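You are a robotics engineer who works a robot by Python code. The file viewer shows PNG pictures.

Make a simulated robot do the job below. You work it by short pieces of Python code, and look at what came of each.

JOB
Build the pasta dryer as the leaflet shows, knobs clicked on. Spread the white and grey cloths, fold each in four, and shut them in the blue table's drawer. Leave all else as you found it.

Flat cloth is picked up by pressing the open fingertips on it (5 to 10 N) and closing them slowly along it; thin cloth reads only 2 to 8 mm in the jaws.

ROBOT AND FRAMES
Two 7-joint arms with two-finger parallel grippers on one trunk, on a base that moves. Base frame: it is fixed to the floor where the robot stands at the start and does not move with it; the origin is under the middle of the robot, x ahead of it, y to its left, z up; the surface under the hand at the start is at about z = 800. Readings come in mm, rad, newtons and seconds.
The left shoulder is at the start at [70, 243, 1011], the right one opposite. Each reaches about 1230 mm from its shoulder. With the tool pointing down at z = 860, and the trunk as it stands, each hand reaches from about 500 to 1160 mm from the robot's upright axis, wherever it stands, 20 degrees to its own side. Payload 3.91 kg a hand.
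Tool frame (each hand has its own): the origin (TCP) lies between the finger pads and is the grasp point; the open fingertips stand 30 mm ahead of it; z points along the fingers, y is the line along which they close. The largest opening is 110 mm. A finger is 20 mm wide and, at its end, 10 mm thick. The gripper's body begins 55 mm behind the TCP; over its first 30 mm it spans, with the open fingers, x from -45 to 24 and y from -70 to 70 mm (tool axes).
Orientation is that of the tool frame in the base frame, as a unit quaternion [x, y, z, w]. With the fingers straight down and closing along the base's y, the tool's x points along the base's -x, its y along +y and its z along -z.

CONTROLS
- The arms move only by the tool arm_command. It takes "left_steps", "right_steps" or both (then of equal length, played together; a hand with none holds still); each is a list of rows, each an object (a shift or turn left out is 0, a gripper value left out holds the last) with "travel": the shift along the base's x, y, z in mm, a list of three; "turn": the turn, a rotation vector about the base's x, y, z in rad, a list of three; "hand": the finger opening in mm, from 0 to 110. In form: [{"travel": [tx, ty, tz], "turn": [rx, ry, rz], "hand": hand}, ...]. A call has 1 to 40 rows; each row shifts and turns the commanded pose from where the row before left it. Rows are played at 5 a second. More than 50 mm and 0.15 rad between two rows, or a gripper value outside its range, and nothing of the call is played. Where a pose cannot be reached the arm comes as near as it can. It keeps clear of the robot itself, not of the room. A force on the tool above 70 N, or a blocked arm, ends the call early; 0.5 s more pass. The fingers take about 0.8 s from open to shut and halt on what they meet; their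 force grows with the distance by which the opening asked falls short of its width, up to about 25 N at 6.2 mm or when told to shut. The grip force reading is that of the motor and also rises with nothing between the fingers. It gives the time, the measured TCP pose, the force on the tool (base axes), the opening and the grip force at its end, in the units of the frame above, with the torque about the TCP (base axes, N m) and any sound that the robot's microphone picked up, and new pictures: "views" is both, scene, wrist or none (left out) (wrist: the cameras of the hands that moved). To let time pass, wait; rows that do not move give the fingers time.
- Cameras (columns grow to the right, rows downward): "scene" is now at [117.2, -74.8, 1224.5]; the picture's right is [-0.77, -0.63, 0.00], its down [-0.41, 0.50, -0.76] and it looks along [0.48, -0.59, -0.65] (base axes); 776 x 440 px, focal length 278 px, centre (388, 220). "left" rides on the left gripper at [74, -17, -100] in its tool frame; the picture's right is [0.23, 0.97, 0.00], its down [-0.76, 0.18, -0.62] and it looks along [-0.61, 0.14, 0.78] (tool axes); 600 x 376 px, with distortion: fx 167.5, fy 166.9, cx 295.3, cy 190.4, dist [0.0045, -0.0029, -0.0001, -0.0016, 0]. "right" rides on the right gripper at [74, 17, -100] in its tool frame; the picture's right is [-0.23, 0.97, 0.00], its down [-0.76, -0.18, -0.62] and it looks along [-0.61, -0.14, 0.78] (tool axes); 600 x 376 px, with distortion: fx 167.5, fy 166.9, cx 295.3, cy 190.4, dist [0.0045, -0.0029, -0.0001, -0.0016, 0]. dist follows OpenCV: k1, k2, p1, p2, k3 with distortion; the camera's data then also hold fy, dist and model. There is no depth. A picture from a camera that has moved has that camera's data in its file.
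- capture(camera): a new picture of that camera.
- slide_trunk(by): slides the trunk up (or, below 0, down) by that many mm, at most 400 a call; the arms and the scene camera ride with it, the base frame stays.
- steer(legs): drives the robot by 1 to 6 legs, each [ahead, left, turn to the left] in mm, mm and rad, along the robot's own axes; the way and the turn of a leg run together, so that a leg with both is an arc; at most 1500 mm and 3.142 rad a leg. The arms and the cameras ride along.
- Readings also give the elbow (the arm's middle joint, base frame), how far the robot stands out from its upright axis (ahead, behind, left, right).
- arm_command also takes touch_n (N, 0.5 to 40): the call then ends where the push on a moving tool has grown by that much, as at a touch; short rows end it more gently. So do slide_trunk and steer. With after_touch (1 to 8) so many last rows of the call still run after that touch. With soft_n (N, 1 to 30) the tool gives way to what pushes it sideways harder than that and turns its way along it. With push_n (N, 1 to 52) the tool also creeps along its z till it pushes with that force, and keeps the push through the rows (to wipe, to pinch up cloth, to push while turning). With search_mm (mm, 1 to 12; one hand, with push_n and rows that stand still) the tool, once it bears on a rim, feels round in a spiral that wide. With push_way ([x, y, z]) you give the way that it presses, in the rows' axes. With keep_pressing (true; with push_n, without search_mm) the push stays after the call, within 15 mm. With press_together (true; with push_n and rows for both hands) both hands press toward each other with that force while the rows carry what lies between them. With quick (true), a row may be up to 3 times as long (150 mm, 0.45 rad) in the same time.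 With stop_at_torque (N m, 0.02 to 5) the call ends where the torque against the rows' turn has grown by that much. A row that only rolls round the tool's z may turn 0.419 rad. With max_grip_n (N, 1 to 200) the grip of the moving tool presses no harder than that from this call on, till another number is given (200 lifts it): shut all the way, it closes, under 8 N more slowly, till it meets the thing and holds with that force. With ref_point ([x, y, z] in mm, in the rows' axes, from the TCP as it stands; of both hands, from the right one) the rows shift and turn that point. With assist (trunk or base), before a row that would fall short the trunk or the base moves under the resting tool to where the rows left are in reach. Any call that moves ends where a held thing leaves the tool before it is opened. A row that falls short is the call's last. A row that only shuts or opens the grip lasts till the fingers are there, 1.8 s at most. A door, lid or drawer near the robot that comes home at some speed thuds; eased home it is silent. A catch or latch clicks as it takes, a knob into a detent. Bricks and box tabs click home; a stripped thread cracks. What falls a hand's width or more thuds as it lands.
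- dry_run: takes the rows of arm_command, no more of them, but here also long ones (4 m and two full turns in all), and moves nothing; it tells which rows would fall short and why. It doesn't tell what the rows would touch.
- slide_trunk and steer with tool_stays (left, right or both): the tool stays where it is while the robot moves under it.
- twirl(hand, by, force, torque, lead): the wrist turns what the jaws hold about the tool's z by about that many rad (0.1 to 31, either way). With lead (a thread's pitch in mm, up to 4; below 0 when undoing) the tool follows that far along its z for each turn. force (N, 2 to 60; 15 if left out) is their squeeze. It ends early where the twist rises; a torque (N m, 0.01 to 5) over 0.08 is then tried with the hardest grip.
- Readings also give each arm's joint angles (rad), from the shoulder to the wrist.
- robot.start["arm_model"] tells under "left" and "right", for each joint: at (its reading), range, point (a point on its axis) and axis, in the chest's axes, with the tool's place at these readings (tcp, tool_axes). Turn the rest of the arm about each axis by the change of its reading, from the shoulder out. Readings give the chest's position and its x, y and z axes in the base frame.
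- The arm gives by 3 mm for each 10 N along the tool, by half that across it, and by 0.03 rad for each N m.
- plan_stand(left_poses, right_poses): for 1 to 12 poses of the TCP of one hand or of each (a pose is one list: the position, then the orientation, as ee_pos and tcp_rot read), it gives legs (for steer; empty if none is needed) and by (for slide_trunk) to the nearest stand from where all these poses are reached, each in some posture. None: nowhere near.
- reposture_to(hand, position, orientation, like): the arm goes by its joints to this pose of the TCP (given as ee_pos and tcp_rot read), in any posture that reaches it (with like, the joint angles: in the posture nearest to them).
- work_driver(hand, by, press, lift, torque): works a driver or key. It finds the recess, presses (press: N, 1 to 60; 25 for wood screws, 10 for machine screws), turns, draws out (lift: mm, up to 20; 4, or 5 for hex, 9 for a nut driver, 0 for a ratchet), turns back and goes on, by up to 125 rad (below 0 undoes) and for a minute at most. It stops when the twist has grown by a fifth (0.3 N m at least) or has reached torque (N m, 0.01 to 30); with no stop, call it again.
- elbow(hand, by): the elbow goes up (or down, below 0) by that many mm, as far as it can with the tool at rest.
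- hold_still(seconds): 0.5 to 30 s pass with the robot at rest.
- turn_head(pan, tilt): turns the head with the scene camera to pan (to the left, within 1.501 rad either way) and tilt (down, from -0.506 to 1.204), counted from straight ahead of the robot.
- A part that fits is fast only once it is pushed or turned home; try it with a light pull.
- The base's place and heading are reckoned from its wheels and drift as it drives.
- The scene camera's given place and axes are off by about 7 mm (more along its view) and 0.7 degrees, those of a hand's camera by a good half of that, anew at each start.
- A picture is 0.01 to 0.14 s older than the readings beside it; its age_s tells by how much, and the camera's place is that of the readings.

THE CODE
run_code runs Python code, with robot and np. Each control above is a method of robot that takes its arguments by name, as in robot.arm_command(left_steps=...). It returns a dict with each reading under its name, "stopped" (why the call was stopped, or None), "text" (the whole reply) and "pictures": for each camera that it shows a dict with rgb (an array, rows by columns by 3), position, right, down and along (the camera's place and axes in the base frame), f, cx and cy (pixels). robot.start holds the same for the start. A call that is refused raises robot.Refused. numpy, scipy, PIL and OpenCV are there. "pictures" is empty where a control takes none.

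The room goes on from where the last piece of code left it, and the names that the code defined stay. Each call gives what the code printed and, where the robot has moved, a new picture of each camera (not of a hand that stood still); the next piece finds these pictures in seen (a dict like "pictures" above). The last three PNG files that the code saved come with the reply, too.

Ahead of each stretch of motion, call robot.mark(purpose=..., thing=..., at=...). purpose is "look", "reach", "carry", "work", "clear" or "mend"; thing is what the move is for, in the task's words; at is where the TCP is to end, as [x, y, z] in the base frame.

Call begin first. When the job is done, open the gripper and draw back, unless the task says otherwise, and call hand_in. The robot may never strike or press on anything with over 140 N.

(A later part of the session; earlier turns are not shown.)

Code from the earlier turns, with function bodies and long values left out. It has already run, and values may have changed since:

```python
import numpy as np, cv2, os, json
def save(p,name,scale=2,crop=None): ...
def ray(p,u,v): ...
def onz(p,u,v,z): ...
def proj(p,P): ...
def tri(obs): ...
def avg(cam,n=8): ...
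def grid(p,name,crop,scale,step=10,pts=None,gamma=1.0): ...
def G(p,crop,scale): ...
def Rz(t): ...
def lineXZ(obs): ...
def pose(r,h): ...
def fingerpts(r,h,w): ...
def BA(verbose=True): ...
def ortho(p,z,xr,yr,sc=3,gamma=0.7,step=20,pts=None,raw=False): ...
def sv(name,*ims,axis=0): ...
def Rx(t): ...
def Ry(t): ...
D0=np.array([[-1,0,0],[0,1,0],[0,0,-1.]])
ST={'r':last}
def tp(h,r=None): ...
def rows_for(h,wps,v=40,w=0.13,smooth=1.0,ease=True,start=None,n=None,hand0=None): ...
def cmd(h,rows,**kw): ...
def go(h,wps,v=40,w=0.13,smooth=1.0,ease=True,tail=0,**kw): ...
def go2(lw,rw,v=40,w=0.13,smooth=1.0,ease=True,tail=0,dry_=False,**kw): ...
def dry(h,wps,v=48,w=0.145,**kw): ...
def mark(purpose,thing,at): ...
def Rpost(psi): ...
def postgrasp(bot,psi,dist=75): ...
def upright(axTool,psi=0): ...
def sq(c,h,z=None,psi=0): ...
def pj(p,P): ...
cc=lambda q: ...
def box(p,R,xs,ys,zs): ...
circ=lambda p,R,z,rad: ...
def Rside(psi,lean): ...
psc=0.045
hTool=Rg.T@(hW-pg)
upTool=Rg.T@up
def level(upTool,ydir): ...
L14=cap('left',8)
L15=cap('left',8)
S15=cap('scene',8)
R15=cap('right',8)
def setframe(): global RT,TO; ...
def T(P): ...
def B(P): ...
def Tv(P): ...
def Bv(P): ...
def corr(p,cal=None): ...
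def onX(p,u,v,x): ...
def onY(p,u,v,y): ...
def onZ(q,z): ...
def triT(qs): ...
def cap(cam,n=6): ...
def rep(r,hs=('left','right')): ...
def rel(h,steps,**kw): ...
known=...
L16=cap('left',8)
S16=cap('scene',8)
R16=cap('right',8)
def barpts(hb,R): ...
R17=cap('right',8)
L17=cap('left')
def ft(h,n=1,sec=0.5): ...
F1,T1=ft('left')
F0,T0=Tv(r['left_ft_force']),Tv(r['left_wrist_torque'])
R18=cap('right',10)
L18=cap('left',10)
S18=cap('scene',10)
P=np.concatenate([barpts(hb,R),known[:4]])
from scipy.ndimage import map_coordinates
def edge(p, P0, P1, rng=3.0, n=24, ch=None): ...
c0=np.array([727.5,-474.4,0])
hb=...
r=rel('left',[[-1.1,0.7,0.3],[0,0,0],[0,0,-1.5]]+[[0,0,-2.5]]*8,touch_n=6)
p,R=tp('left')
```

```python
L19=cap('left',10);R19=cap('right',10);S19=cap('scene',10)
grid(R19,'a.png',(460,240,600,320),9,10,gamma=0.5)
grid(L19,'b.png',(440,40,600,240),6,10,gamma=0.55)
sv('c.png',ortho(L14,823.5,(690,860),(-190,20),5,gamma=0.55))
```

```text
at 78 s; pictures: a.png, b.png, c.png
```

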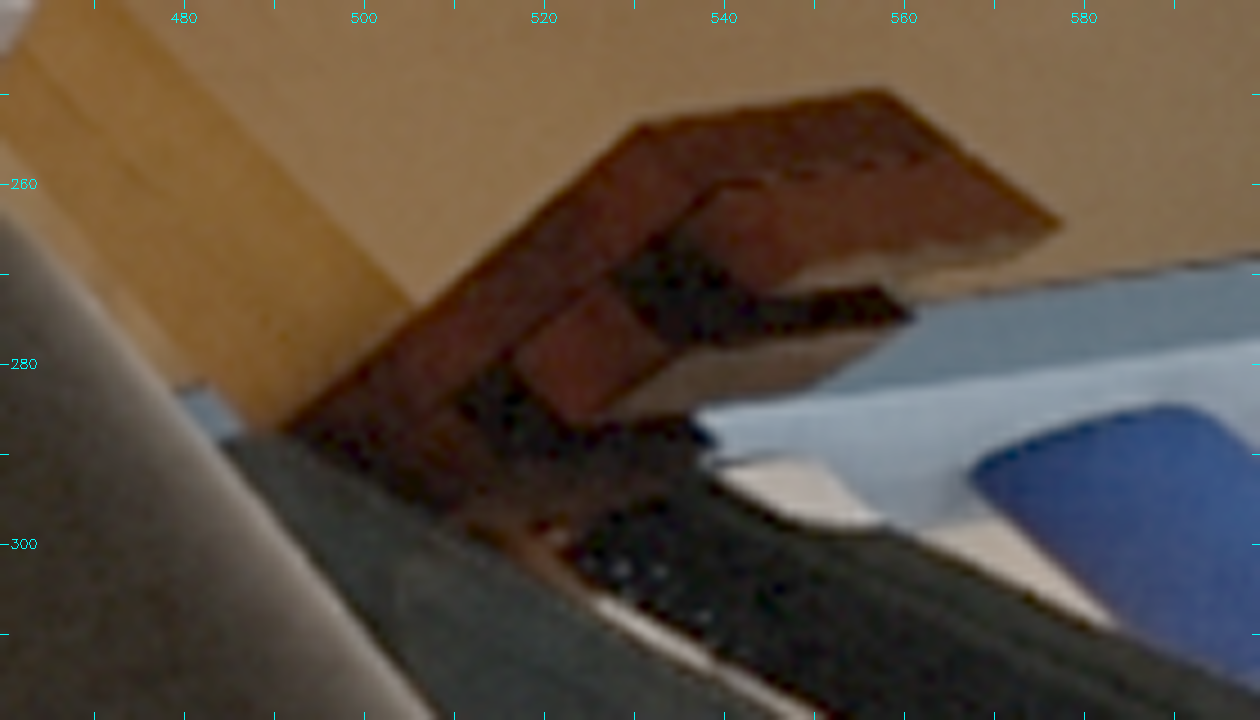

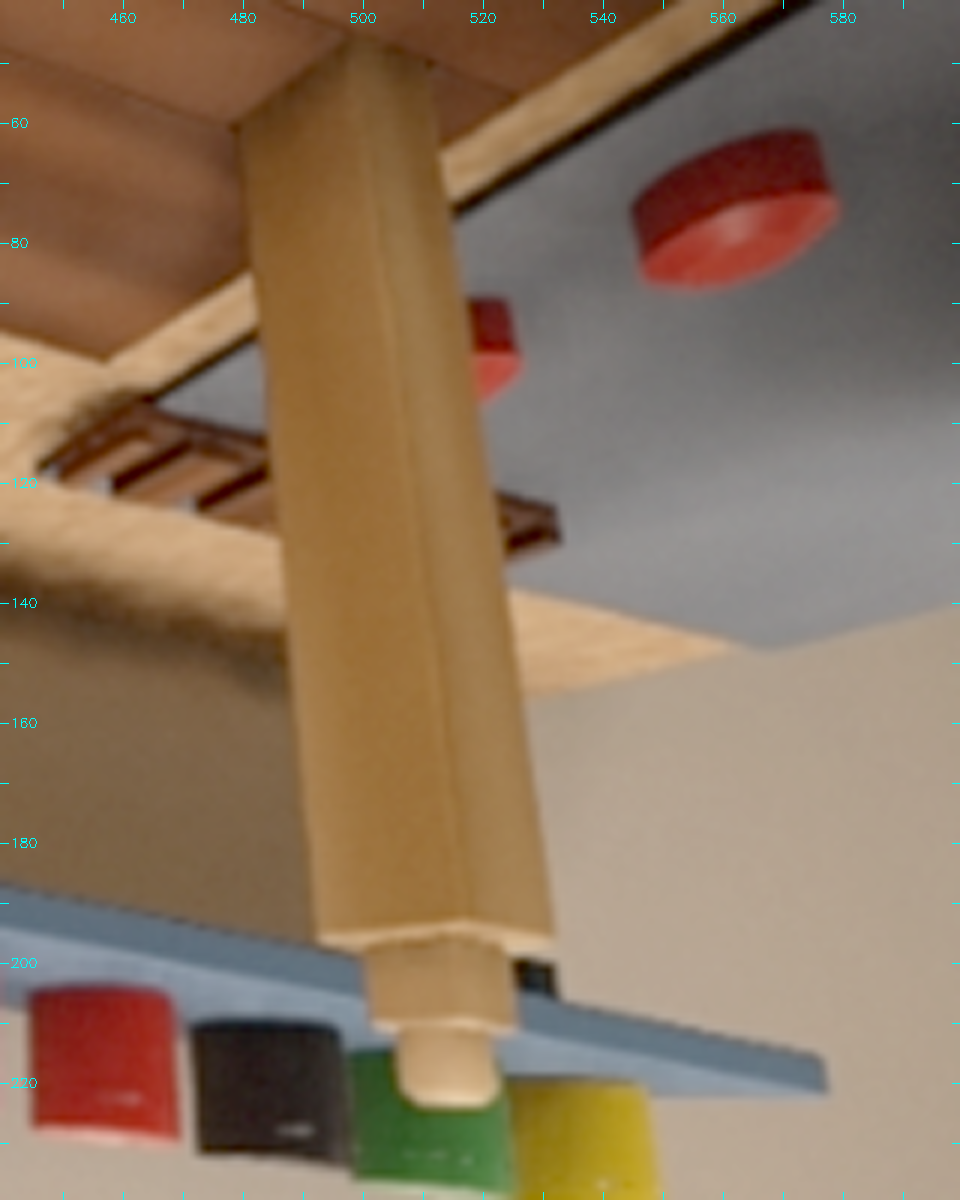

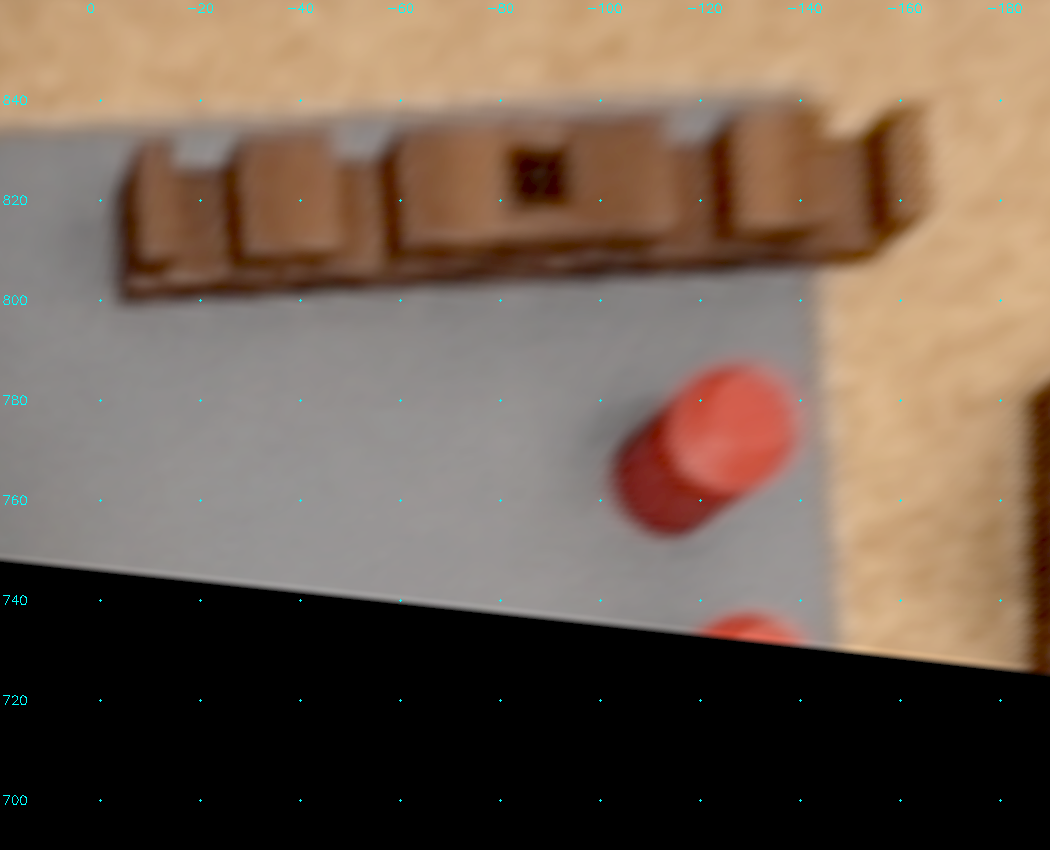

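```python
cb2=np.array([824,-87.7,0]);
def tipose(x,z,deg,y=-87.7,psi=psc):
    R=Rz(psi)@Ry(-np.radians(deg))@Rz(-np.pi/2)@D0
    c=np.array([x,y+(x-824)*np.tan(psi),z]);return c-30*R[:,2],R
mark('clear','first crossbar',[690,-474,1085])
r=rel('left',[{'hand':46},{'hand':46}])
p,R=tp('left')
pre,Rpre=tipose(812,840,22)
path=[(p+[-22,0,45],R),([675,-300,1125],Rside(1.0,np.radians(25))),([700,-80,1040],Rside(0.3,0.1)@np.eye(3)),(pre+[-30,0,50],Rpre,40),(pre,Rpre,40)]
dry('left',path+[tipose(822.4,814.9,12),tipose(801.5,809.5,0)])
mark('reach','second crossbar',tipose(801.5,809.5,0)[0])
r=go('left',path,tail=1)
L20=cap('left',8)
sv('a.png',ortho(L20,823.5,(740,880),(-180,40),5,gamma=0.5,pts=[cb2]))
```

```text
left T [ 715.9 -474.1 1037.5] z [0.643, 0.003, -0.766] y [-0.0, 1.0, 0.003] F [ 0.3 -0.1  0.1] Tq [0.0, 0.04, 0.02] w 45.5 gf 0.0 elb [ 605.   35. 1202.] q [1.94, -0.02, -1.67, 1.42, 1.25, -1.6, 1.69]
t 79.4 stopped None []
19 every row is in reach
left T [800.1 -89.1 867.9] z [0.372, 0.021, -0.928] y [0.927, 0.041, 0.372] F [ 0.2 -0.1  0. ] Tq [0.01, 0.02, 0.01] w 39.5 gf 0.1 elb [ 636.  405. 1059.] q [1.69, 0.69, -1.64, 1.9, 1.27, -1.53, -0.04]
t 83.8 stopped None []
at 84 s; pictures: scene, left, a.png
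```

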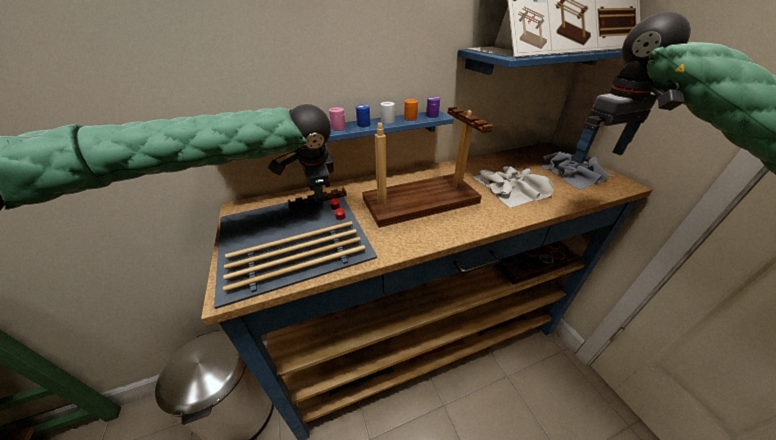

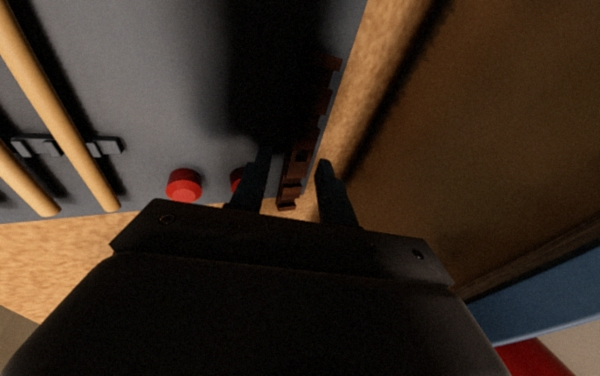

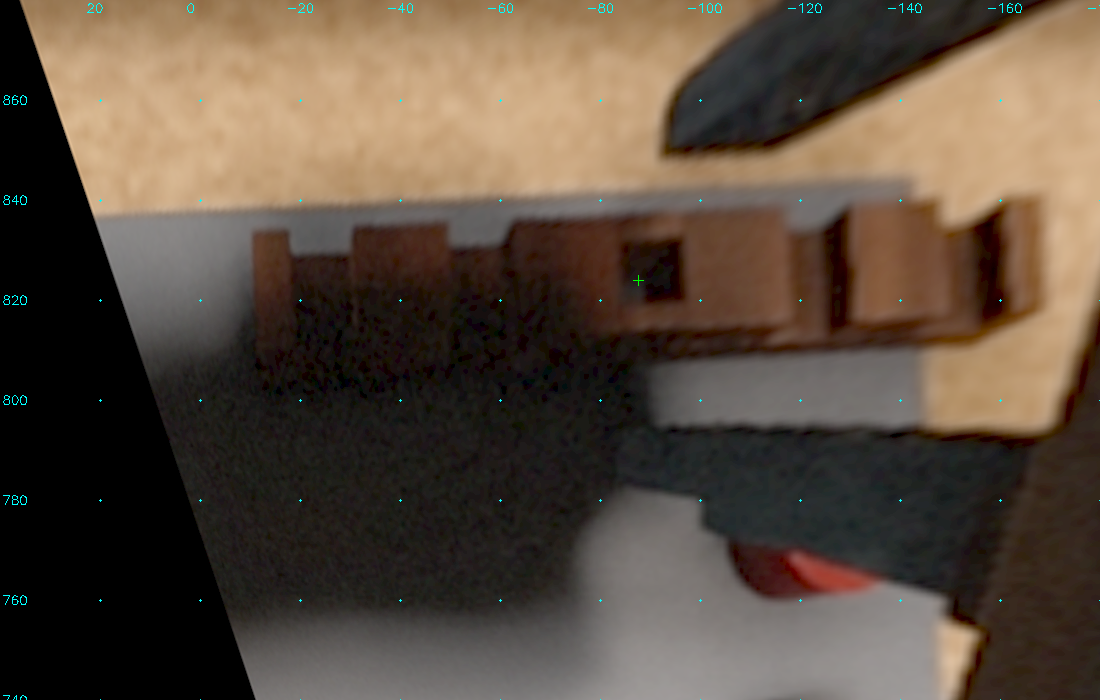

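```python
yy=-89.8
path=[(*tipose(821,826,17,yy),40),(*tipose(824,815.5,12,yy),34),(*tipose(813,812.3,6,yy),28),(*tipose(802,809.6,0,yy),28)]
rows=rows_for('left',path,v=8,w=0.06,smooth=0.5)
r=cmd('left',rows,touch_n=6)
L21=cap('left',8)
sv('a.png',ortho(L21,823.5,(740,880),(-180,40),5,gamma=0.5,pts=[tp('left')[0]]))
```

```text
left T [802.2 -89.9 839.7] z [-0.002, -0.003, -1.0] y [0.999, 0.044, -0.003] F [ 0.2 -0.1 -0.1] Tq [0.02, 0.01, 0.01] w 29.5 gf 0.0 elb [ 644.  393. 1030.] q [1.62, 0.67, -1.58, 1.74, 1.61, -1.57, -0.19]
t 86.3 stopped None []
at 86 s; pictures: scene, left, a.png
```

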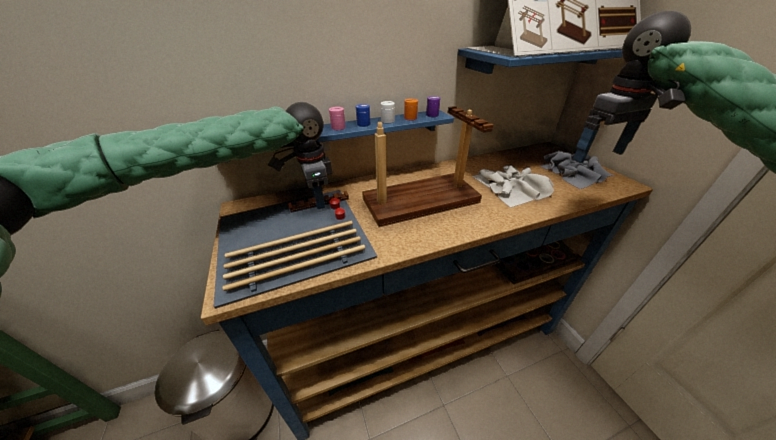

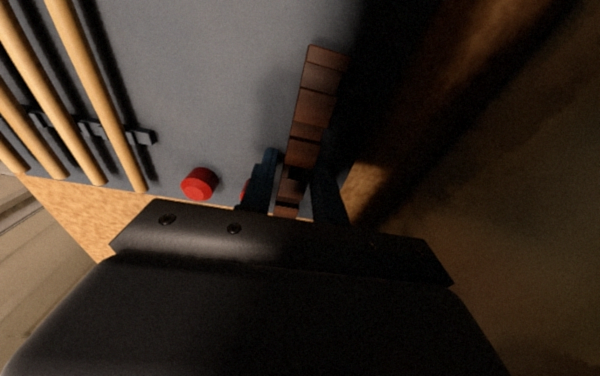

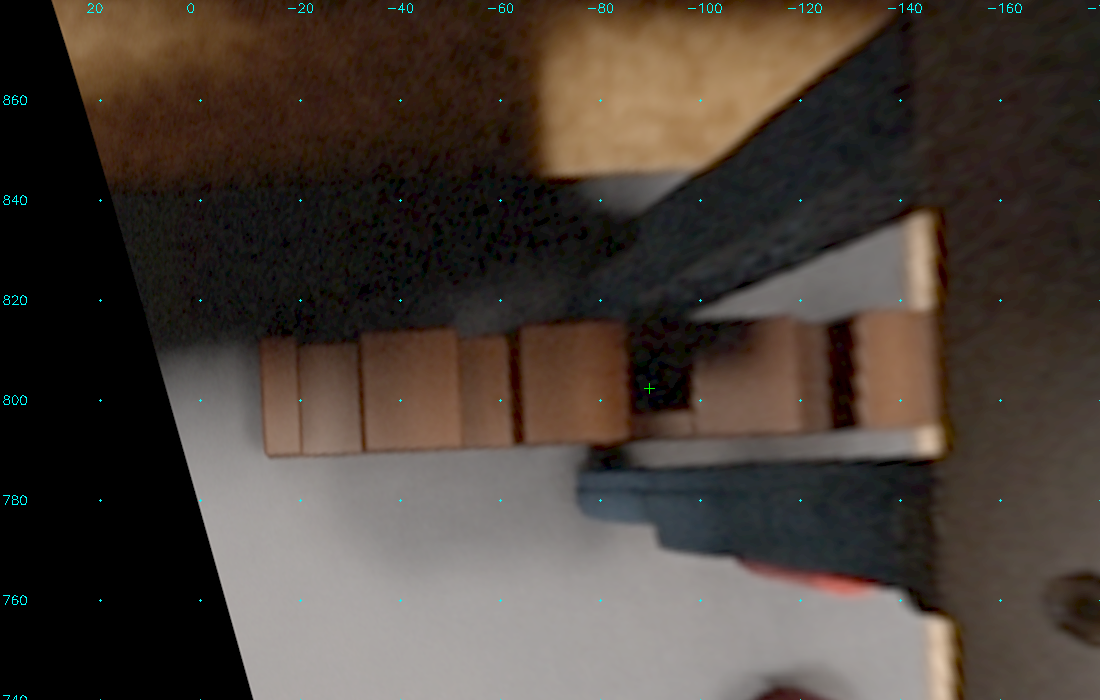

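```python
r=rel('left',[{'hand':0},{},{}])
L22=cap('left',10)
sv('a.png',ortho(L22,823.5,(770,840),(-160,0),8,gamma=0.45,step=10,pts=[tp('left')[0]]))
k=G(L19,(440,40),6);m=G(L15,(220,20),7);s=G(S15,(350,95),8)
print('sh nl',triT([k(555,940),m(1012,582)]),'te nl',triT([k(518,1030),m(992,697)]),'te nr',triT([k(455,1018),m(913,718)]))
for n,q,z in(('sh fl',m(1056,656),1007),('sh nl',m(1012,582),1007),('te nl',m(992,697),1022),('te nr',m(913,718),1022),('te fl',m(1017,735),1022)): print(n,onZ(q,z))
cL=np.array([727,-244.4,0])
for nm,p in(('L15',L15),('L16',L16),('L19',L19)):
    if nm=='L15': print(nm,'fl',edge(p,cL+[10,10,950],cL+[10,10,1000]),'nr',edge(p,cL+[-10,-10,920],cL+[-10,-10,965]))
    else: print(nm,'nl',edge(p,cL+[-10,10,950],cL+[-10,10,1000],4),'fr',edge(p,cL+[10,-10,950],cL+[10,-10,1000],4))
print('right post in L15','fl',edge(L15,c0+[10,10,950],c0+[10,10,1000]),'nr',edge(L15,c0+[-10,-10,950],c0+[-10,-10,1000]))
```

```text
left T [802.5 -89.9 840. ] z [-0.002, -0.003, -1.0] y [0.999, 0.044, -0.003] F [ 0.3 -0.9  1.4] Tq [-0.12, 0.0, -0.01] w 23.5 gf 25.1 elb [ 644.  393. 1030.] q [1.62, 0.67, -1.58, 1.74, 1.61, -1.57, -0.19]
t 87.3 stopped None []
sh nl (array([ 715.9, -234.2, 1007.4]), [array([-0.2,  0.1]), array([-0. , -0.2])]) te nl (array([ 719.9, -237.6, 1022.9]), [array([-0.3,  0.3]), array([-0. , -0.3])]) te nr (array([ 720.4, -250. , 1022.5]), [array([ 0., -0.]), array([0., 0.])])
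sh fl [ 735.7 -233.8 1007. ]
sh nl [ 716.7 -234.5 1007. ]
te nl [ 721.6 -238.3 1022. ]
te nr [ 720.9 -250.2 1022. ]
te fl [ 732.3 -238.  1022. ]
L15 fl (-0.34, [-0.28, -0.89, 0.0], 24.1) nr (-0.89, [-0.38, -0.77, 0.0], 34.2)
L16 nl (-2.26, [1.37, -0.65, -0.0], 43.8) fr (-3.09, [1.09, -0.65, 0.0], 19.7)
L19 nl (-2.6, [1.42, -0.68, -0.0], 45.9) fr (-3.36, [1.13, -0.68, -0.0], 34.3)
right post in L15 fl (0.3, [-0.44, -0.26, -0.0], 40.4) nr (0.09, [-0.47, -0.23, -0.0], 76.4)
at 87 s; pictures: scene, left, a.png
```

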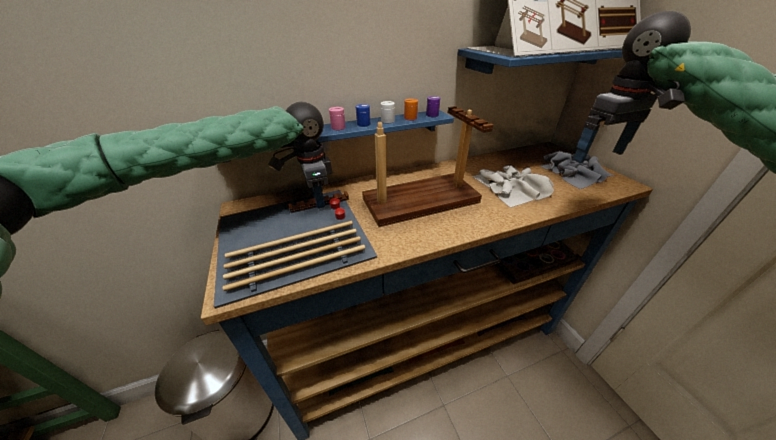

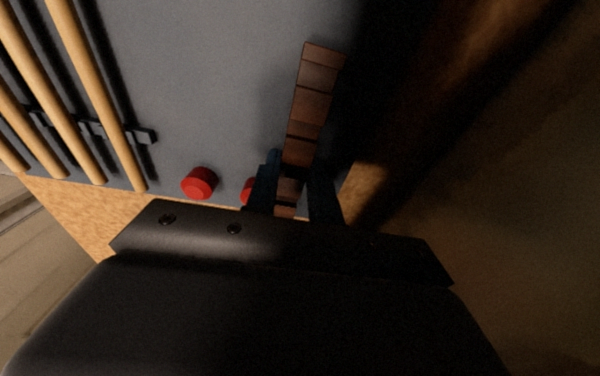

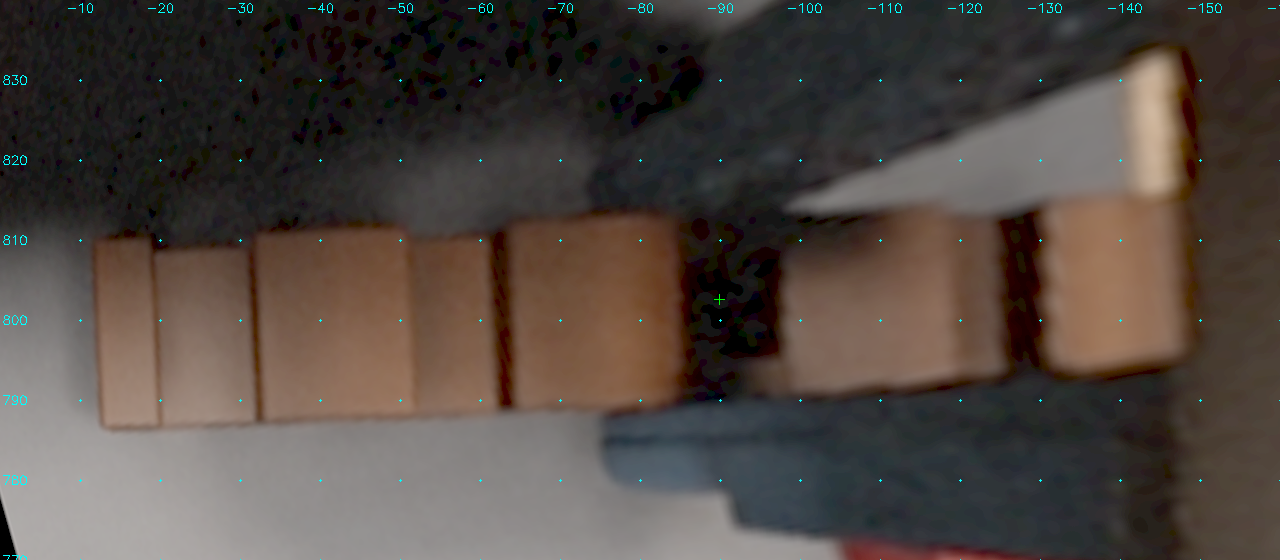

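```python
pg,Rg=tp('left')
ax=np.cross([0,0,1.],Rg[:,1]);ax/=np.linalg.norm(ax);up=np.cross(Rg[:,1],ax)
hW=pg+ax*1*(-91.6-pg[1])/ax[1];hW[2]=807.7
hTool=Rg.T@(hW-pg);hTool[1]=0;upTool=Rg.T@up;print(hTool,upTool.round(3).tolist())
Rpl=level(upTool,np.array([0,1,0.]))
pl_=np.array([726.3,-244.1,1038])-Rpl@hTool;print(pl_)
yy=-89.9
path=[tipose(800,827,7,yy),tipose(786,846,12,yy),([735,-80,930],Rside(0.3,0)),([715,-110,1085],Rside(1.2,0)),(pl_+[0,20,25],Rpl),(pl_,Rpl)]
dry('left',path+[(pl_-[0,0,35],Rpl)])
mark('carry','second crossbar',pl_-[0,0,31])
rows=rows_for('left',path[:2],v=12,w=0.07,smooth=0.5,ease=False)+rows_for('left',path[2:],start=path[1],ease=True)+[{}]
r=cmd('left',rows)
L23=cap('left',10);S23=cap('scene',10);R23=cap('right',10)
p,R=tp('left');hb=p+R@hTool;print(hb)
grid(L23,'a.png',(250,20,380,230),6,10,gamma=0.45)
grid(S23,'b.png',(340,60,430,160),10,10,gamma=0.5,pts=pj(S23,barpts(hb,R)))
```

```text
[-1.6  0.  32.3] [-0.003, 0.0, -1.0]
[ 724.6 -244.1 1070.3]
15 every row is in reach
left T [ 724.5 -244.8 1070.1] z [0.002, 0.002, -1.0] y [0.001, 1.0, 0.002] F [ 0.1 -0.1 -0.1] Tq [0.01, 0.0, 0.01] w 23.5 gf 24.9 elb [ 643.  251. 1183.] q [1.91, 0.38, -1.54, 1.59, 1.88, -1.71, 1.5]
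t 91.8 stopped None []
[ 726.2 -244.7 1037.8]
at 92 s; pictures: scene, left, a.png, b.png
```

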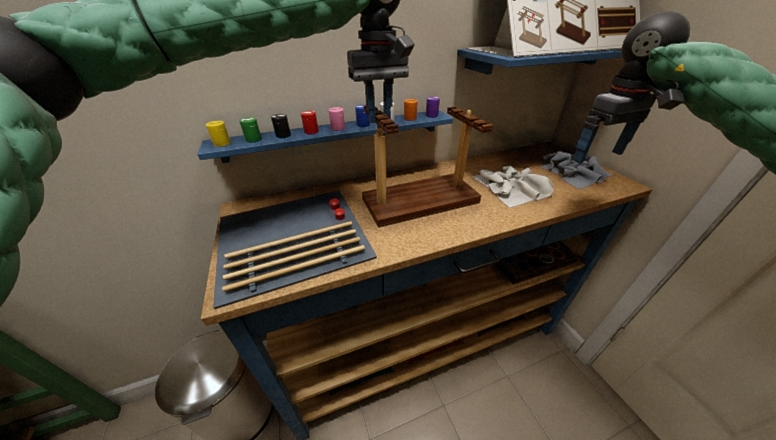

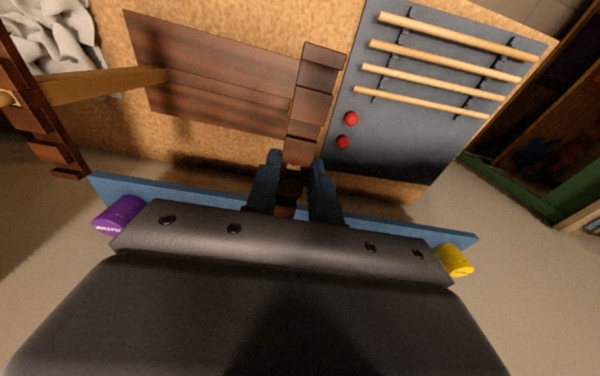

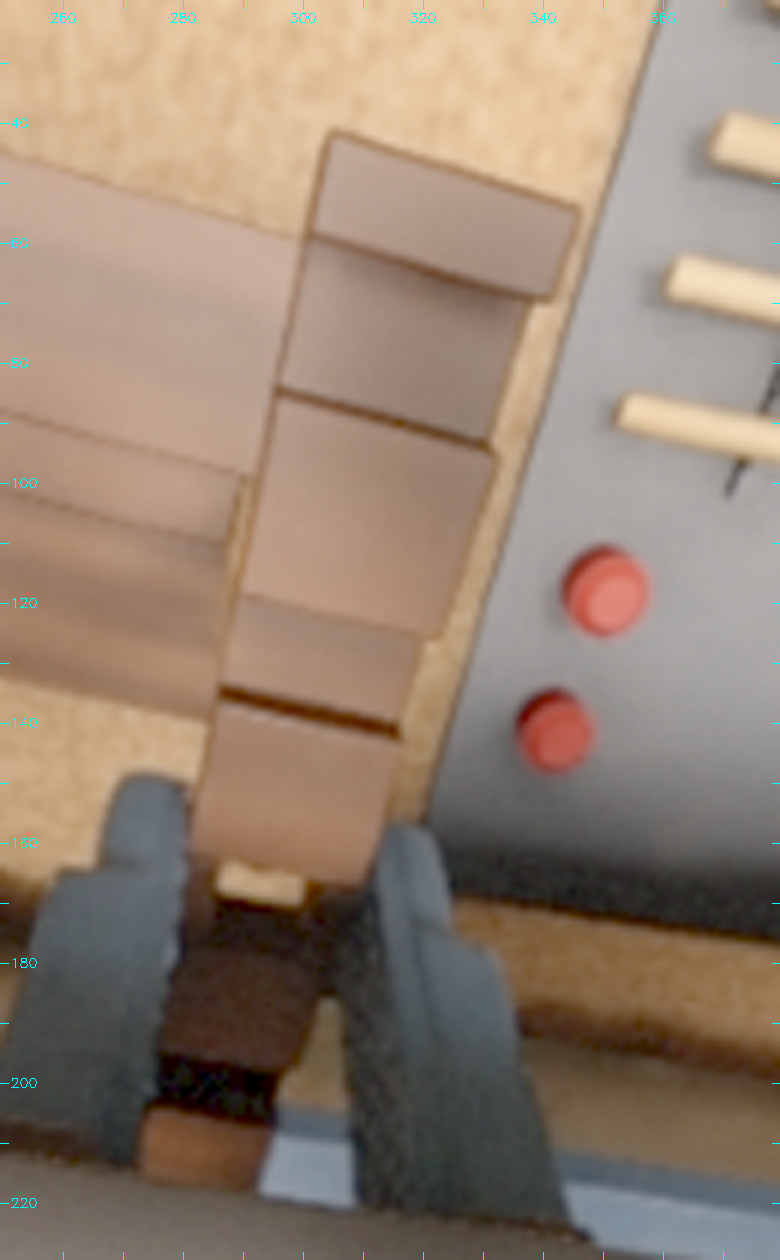

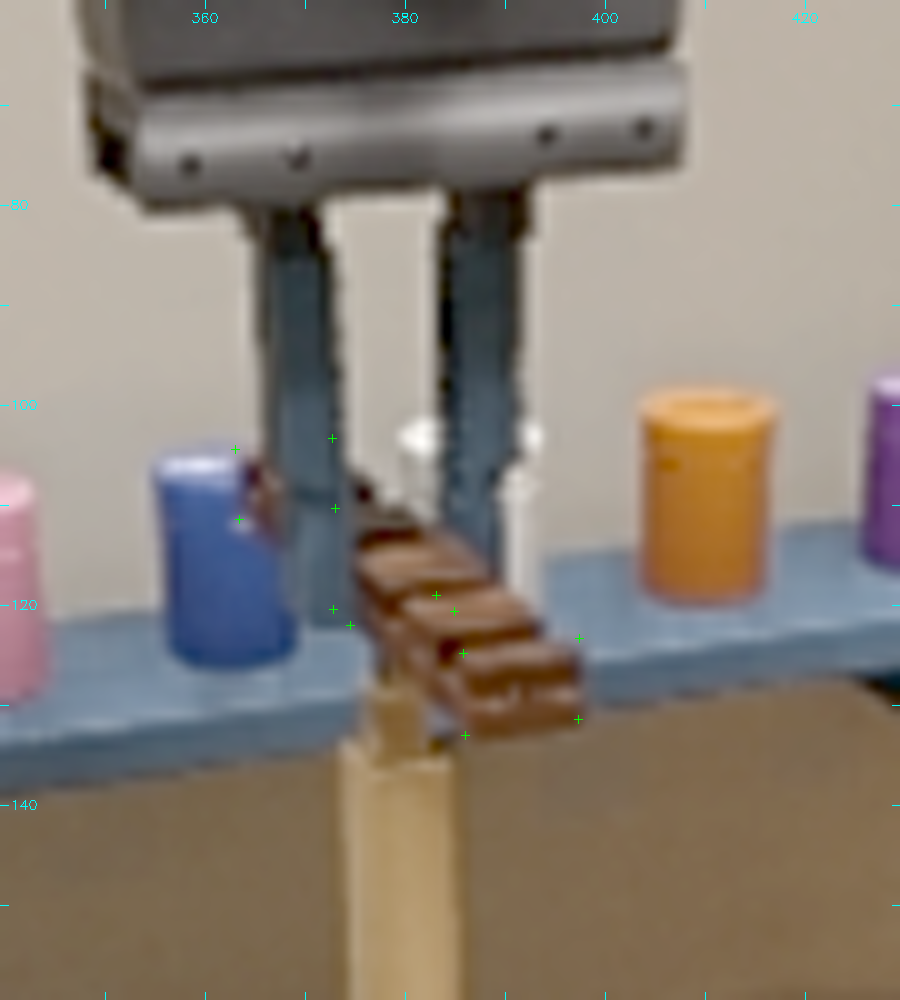

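```python
mark('work','second crossbar',pl_-[0,0,31])
r=rel('left',[[0,0.6,-2]]+[[0,0,-3]]*4,touch_n=4)
L24=cap('left',12)
p,R=tp('left');hb=p+R@hTool;print(hb)
P=np.concatenate([sq(hb+[0,0,16],6.4),[[726.3,-244.1,1034.5]]])
grid(L24,'a.png',(270,150,320,195),22,5,gamma=0.4,pts=pj(L24,P))
```

```text
left T [ 724.1 -243.5 1056.2] z [0.002, 0.002, -1.0] y [0.001, 1.0, 0.002] F [ 0.4 -0.1 -0.2] Tq [-0.0, 0.05, 0.01] w 23.5 gf 24.9 elb [ 645.  253. 1176.] q [1.9, 0.39, -1.55, 1.6, 1.87, -1.7, 1.5]
t 93.1 stopped None []
[ 725.8 -243.5 1023.9]
at 93 s; pictures: scene, left, a.png
```

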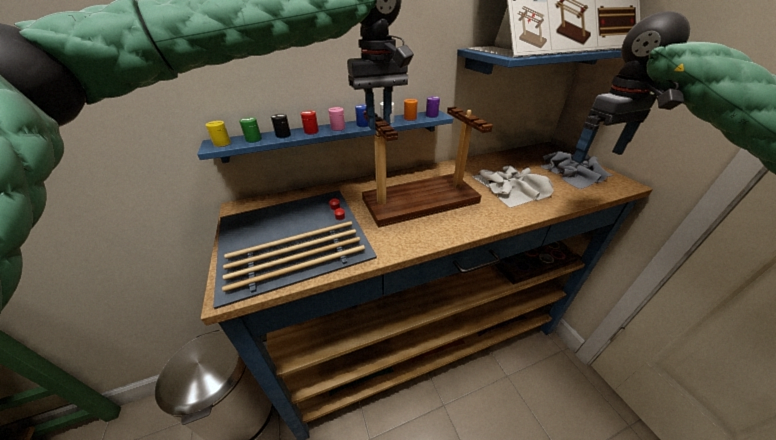

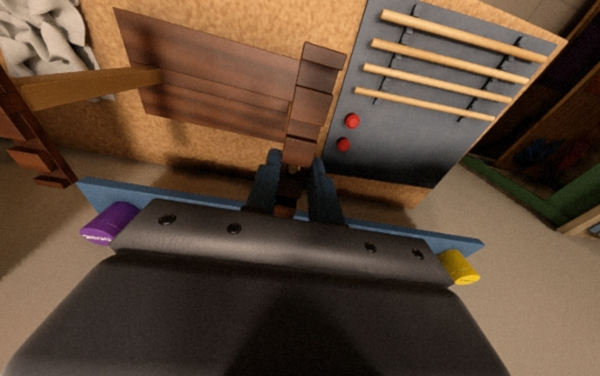

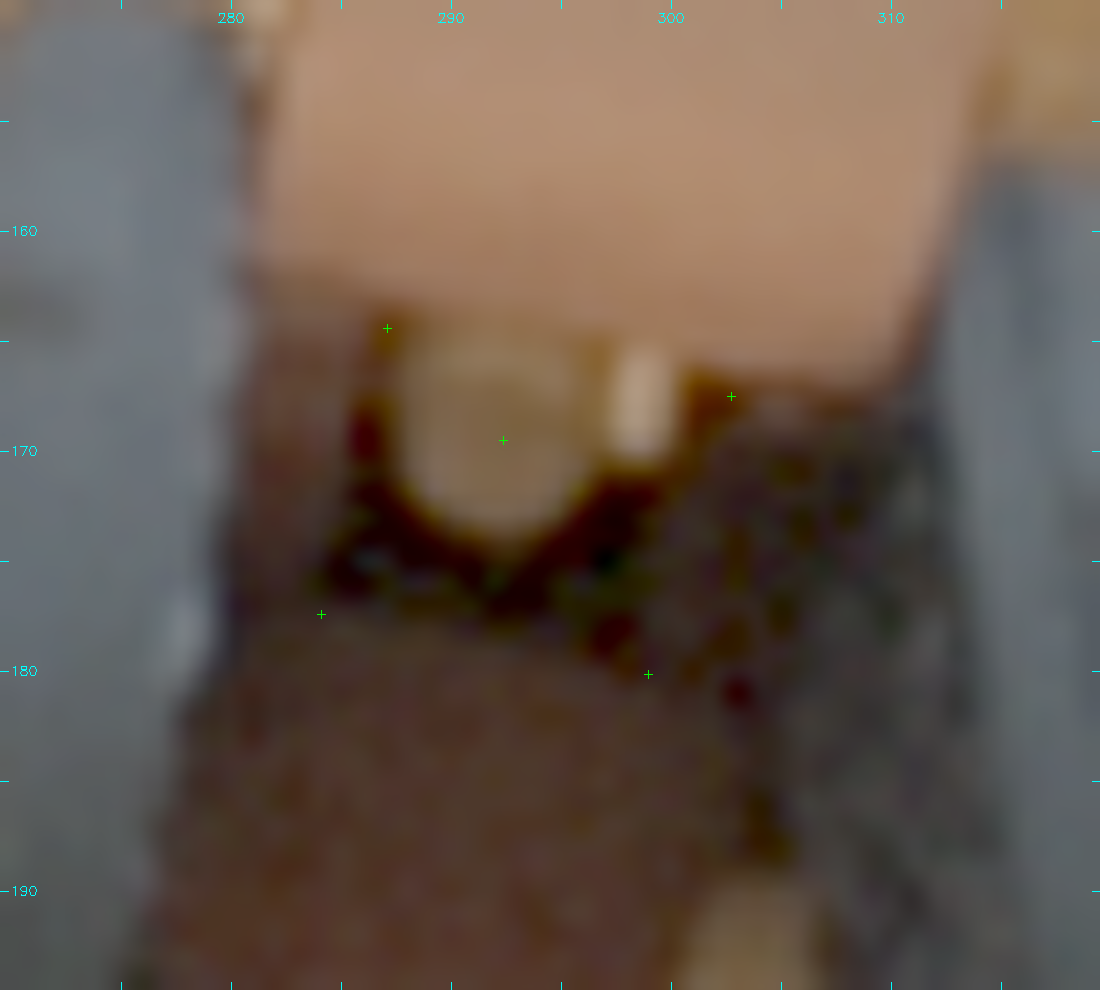

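```python
r=rel('left',[[0.4,-0.5,-0.3],[0,0,-1.2]]+[[0,0,-2.5]]*8,touch_n=6)
p,R=tp('left');hb=p+R@hTool;print(hb)
```

```text
left T [ 725.5 -244.8 1055. ] z [0.002, 0.002, -1.0] y [0.001, 1.0, 0.002] F [ 0.1 -0.1  1.7] Tq [-0.01, 0.01, 0.01] w 23.5 gf 24.9 elb [ 646.  251. 1175.] q [1.9, 0.39, -1.55, 1.6, 1.87, -1.7, 1.5]
t 94.5 stopped stopped in row 5 (left hand): the force on the tool changed by as much as was asked; the commanded pose now lies on the row's line, as far along as the tool got []
[ 727.1 -244.7 1022.7]
at 95 s; pictures: scene
```

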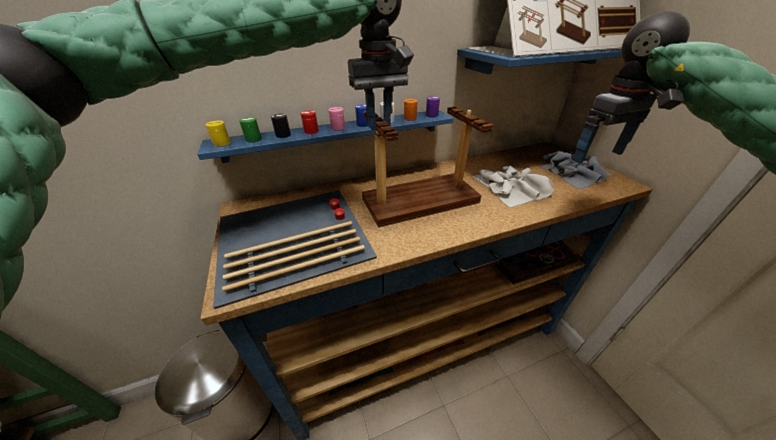

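```python
r=rel('left',[[0,0,1.5],[-0.6,0.45,0],[0,0,-1.0]]+[[0,0,-2.5]]*8,touch_n=6)
p,R=tp('left');hb=p+R@hTool;print(hb)
L25=cap('left',12)
P=np.concatenate([sq(hb+[0,0,16],6.4),[[726.3,-244.1,1034.5]]])
grid(L25,'a.png',(270,150,320,200),20,5,gamma=0.4,pts=pj(L25,P))
```

```text
left T [ 724.5 -244.3 1055. ] z [0.002, 0.002, -1.0] y [0.001, 1.0, 0.002] F [ 0.6 -0.3  1.3] Tq [-0.0, 0.05, 0.0] w 23.5 gf 24.5 elb [ 647.  253. 1174.] q [1.9, 0.39, -1.54, 1.6, 1.87, -1.7, 1.5]
t 96.3 stopped stopped in row 6 (left hand): the force on the tool changed by as much as was asked; the commanded pose now lies on the row's line, as far along as the tool got []
[ 726.1 -244.2 1022.7]
at 96 s; pictures: scene, a.png
```

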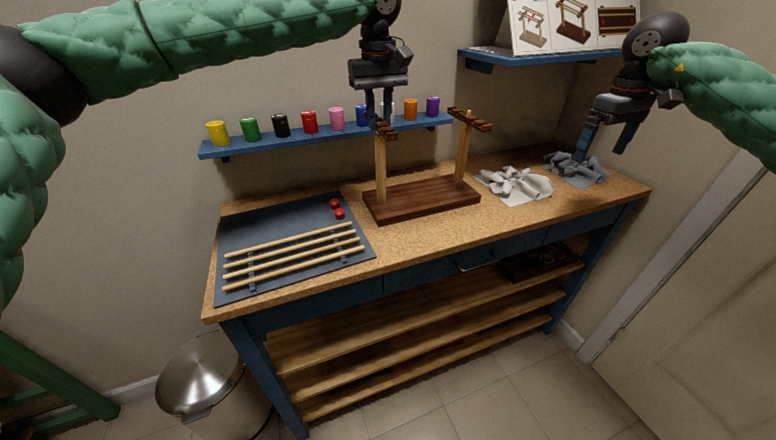

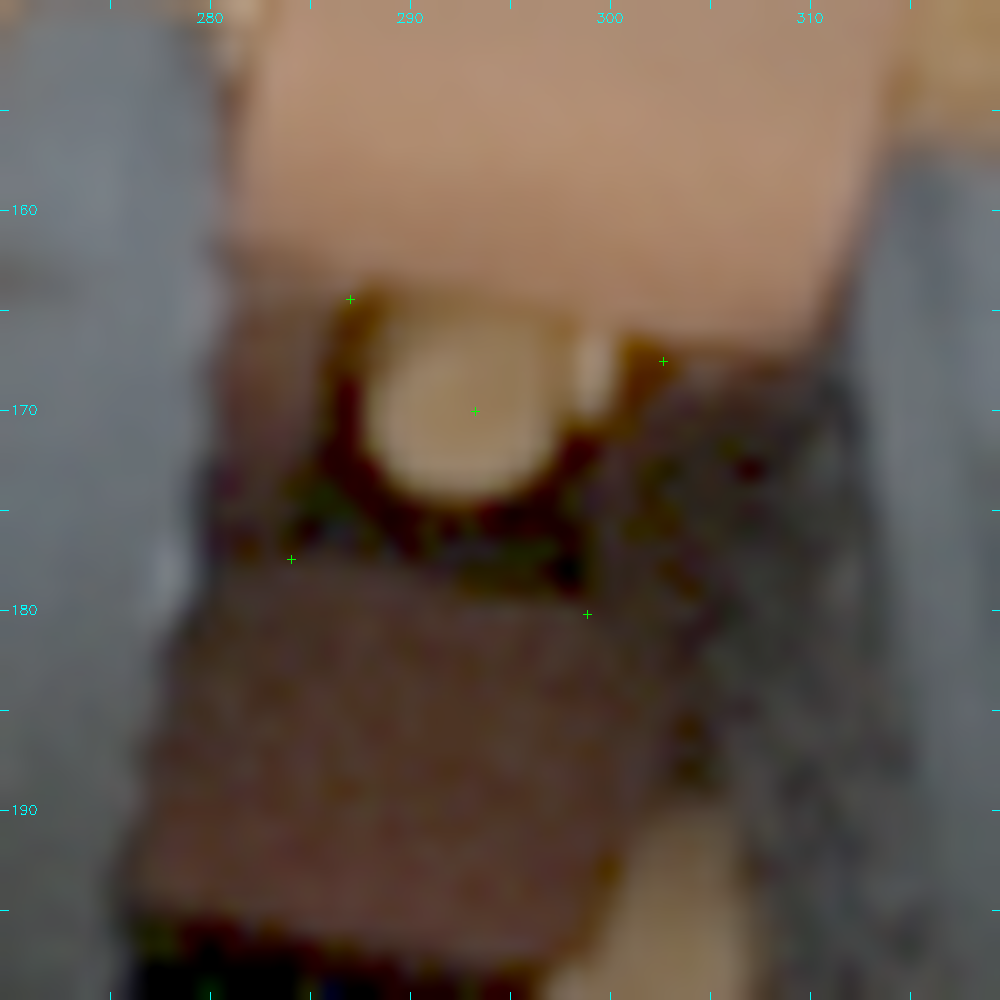

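```python
F0,T0=ft('left');print(F0,T0.round(3).tolist())
r=rel('left',[[0,0,-1.2]]*3+[[0,0,0]]*3)
F1,T1=Tv(r['left_ft_force']),Tv(r['left_wrist_torque'])
p,R=tp('left');hb=p+R@hTool;print(hb)
def contact(F0,T0,F1,T1,rz):
    dF=F1-F0;dT=(T1-T0)*1000
    return np.array([(rz*dF[0]-dT[1])/dF[2],(dT[0]+rz*dF[1])/dF[2]])
print('contact rel hole',contact(F0,T0,F1,T1,(hb-p)[2])-(hb-p)[:2])
```

```text
[ 0.4 -0.3  1.9] [0.005, 0.022, 0.0]
left T [ 724.1 -244.  1054.9] z [0.006, 0.001, -1.0] y [0.001, 1.0, 0.001] F [ 0.6 -0.3  8.2] Tq [-0.06, -0.05, -0.01] w 23.5 gf 24.9 elb [ 647.  253. 1173.] q [1.89, 0.39, -1.54, 1.61, 1.87, -1.7, 1.5]
t 98.0 stopped None []
[ 725.9 -243.9 1022.6]
contact rel hole [  7.9 -10.7]
at 98 s; pictures: scene
```

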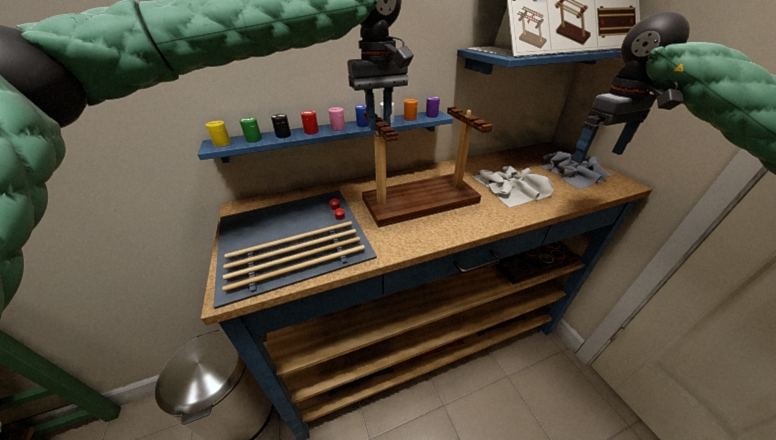

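```python
r=rel('left',[[0,0,5.2],[1.1,-0.2,0],[0,0,-1.0]]+[[0,0,-2.5]]*8,touch_n=12)
p,R=tp('left');hb=p+R@hTool;print(hb)
```

```text
left T [ 725.4 -244.1 1039.9] z [0.004, -0.002, -1.0] y [0.001, 1.0, -0.002] F [ 0.5 -0.4 10.5] Tq [0.0, -0.05, 0.0] w 23.5 gf 25.2 elb [ 649.  254. 1164.] q [1.88, 0.39, -1.55, 1.61, 1.85, -1.69, 1.51]
t 100.5 stopped None []
[ 727.1 -244.1 1007.6]
at 101 s; pictures: scene, left
```

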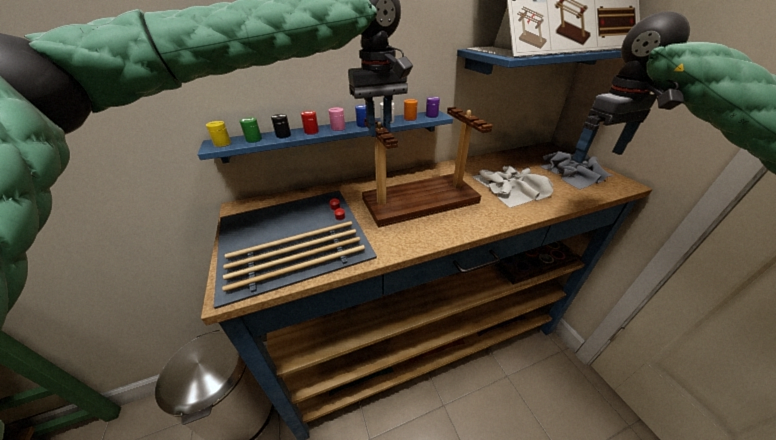

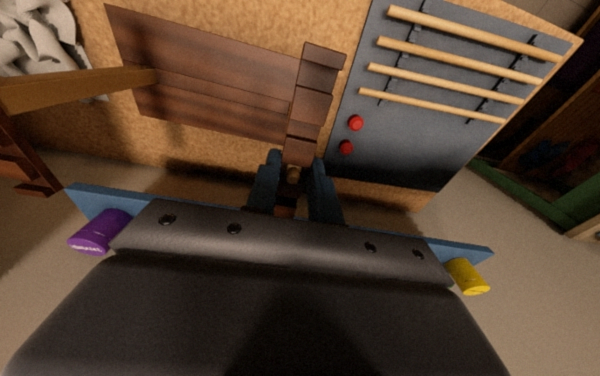

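```python
L26=cap('left',12)
sv('a.png',ortho(L26,824,(690,810),(-170,-80),6,gamma=0.6,step=10),ortho(L22,824,(690,810),(-170,-80),6,gamma=0.6,step=10),axis=1)
grid(L19,'b.png',(0,200,200,376),5,10,gamma=0.45)
grid(S19,'c.png',(440,0,660,90),6,10,gamma=0.6)
```

```text
at 101 s; pictures: a.png, b.png, c.png
```

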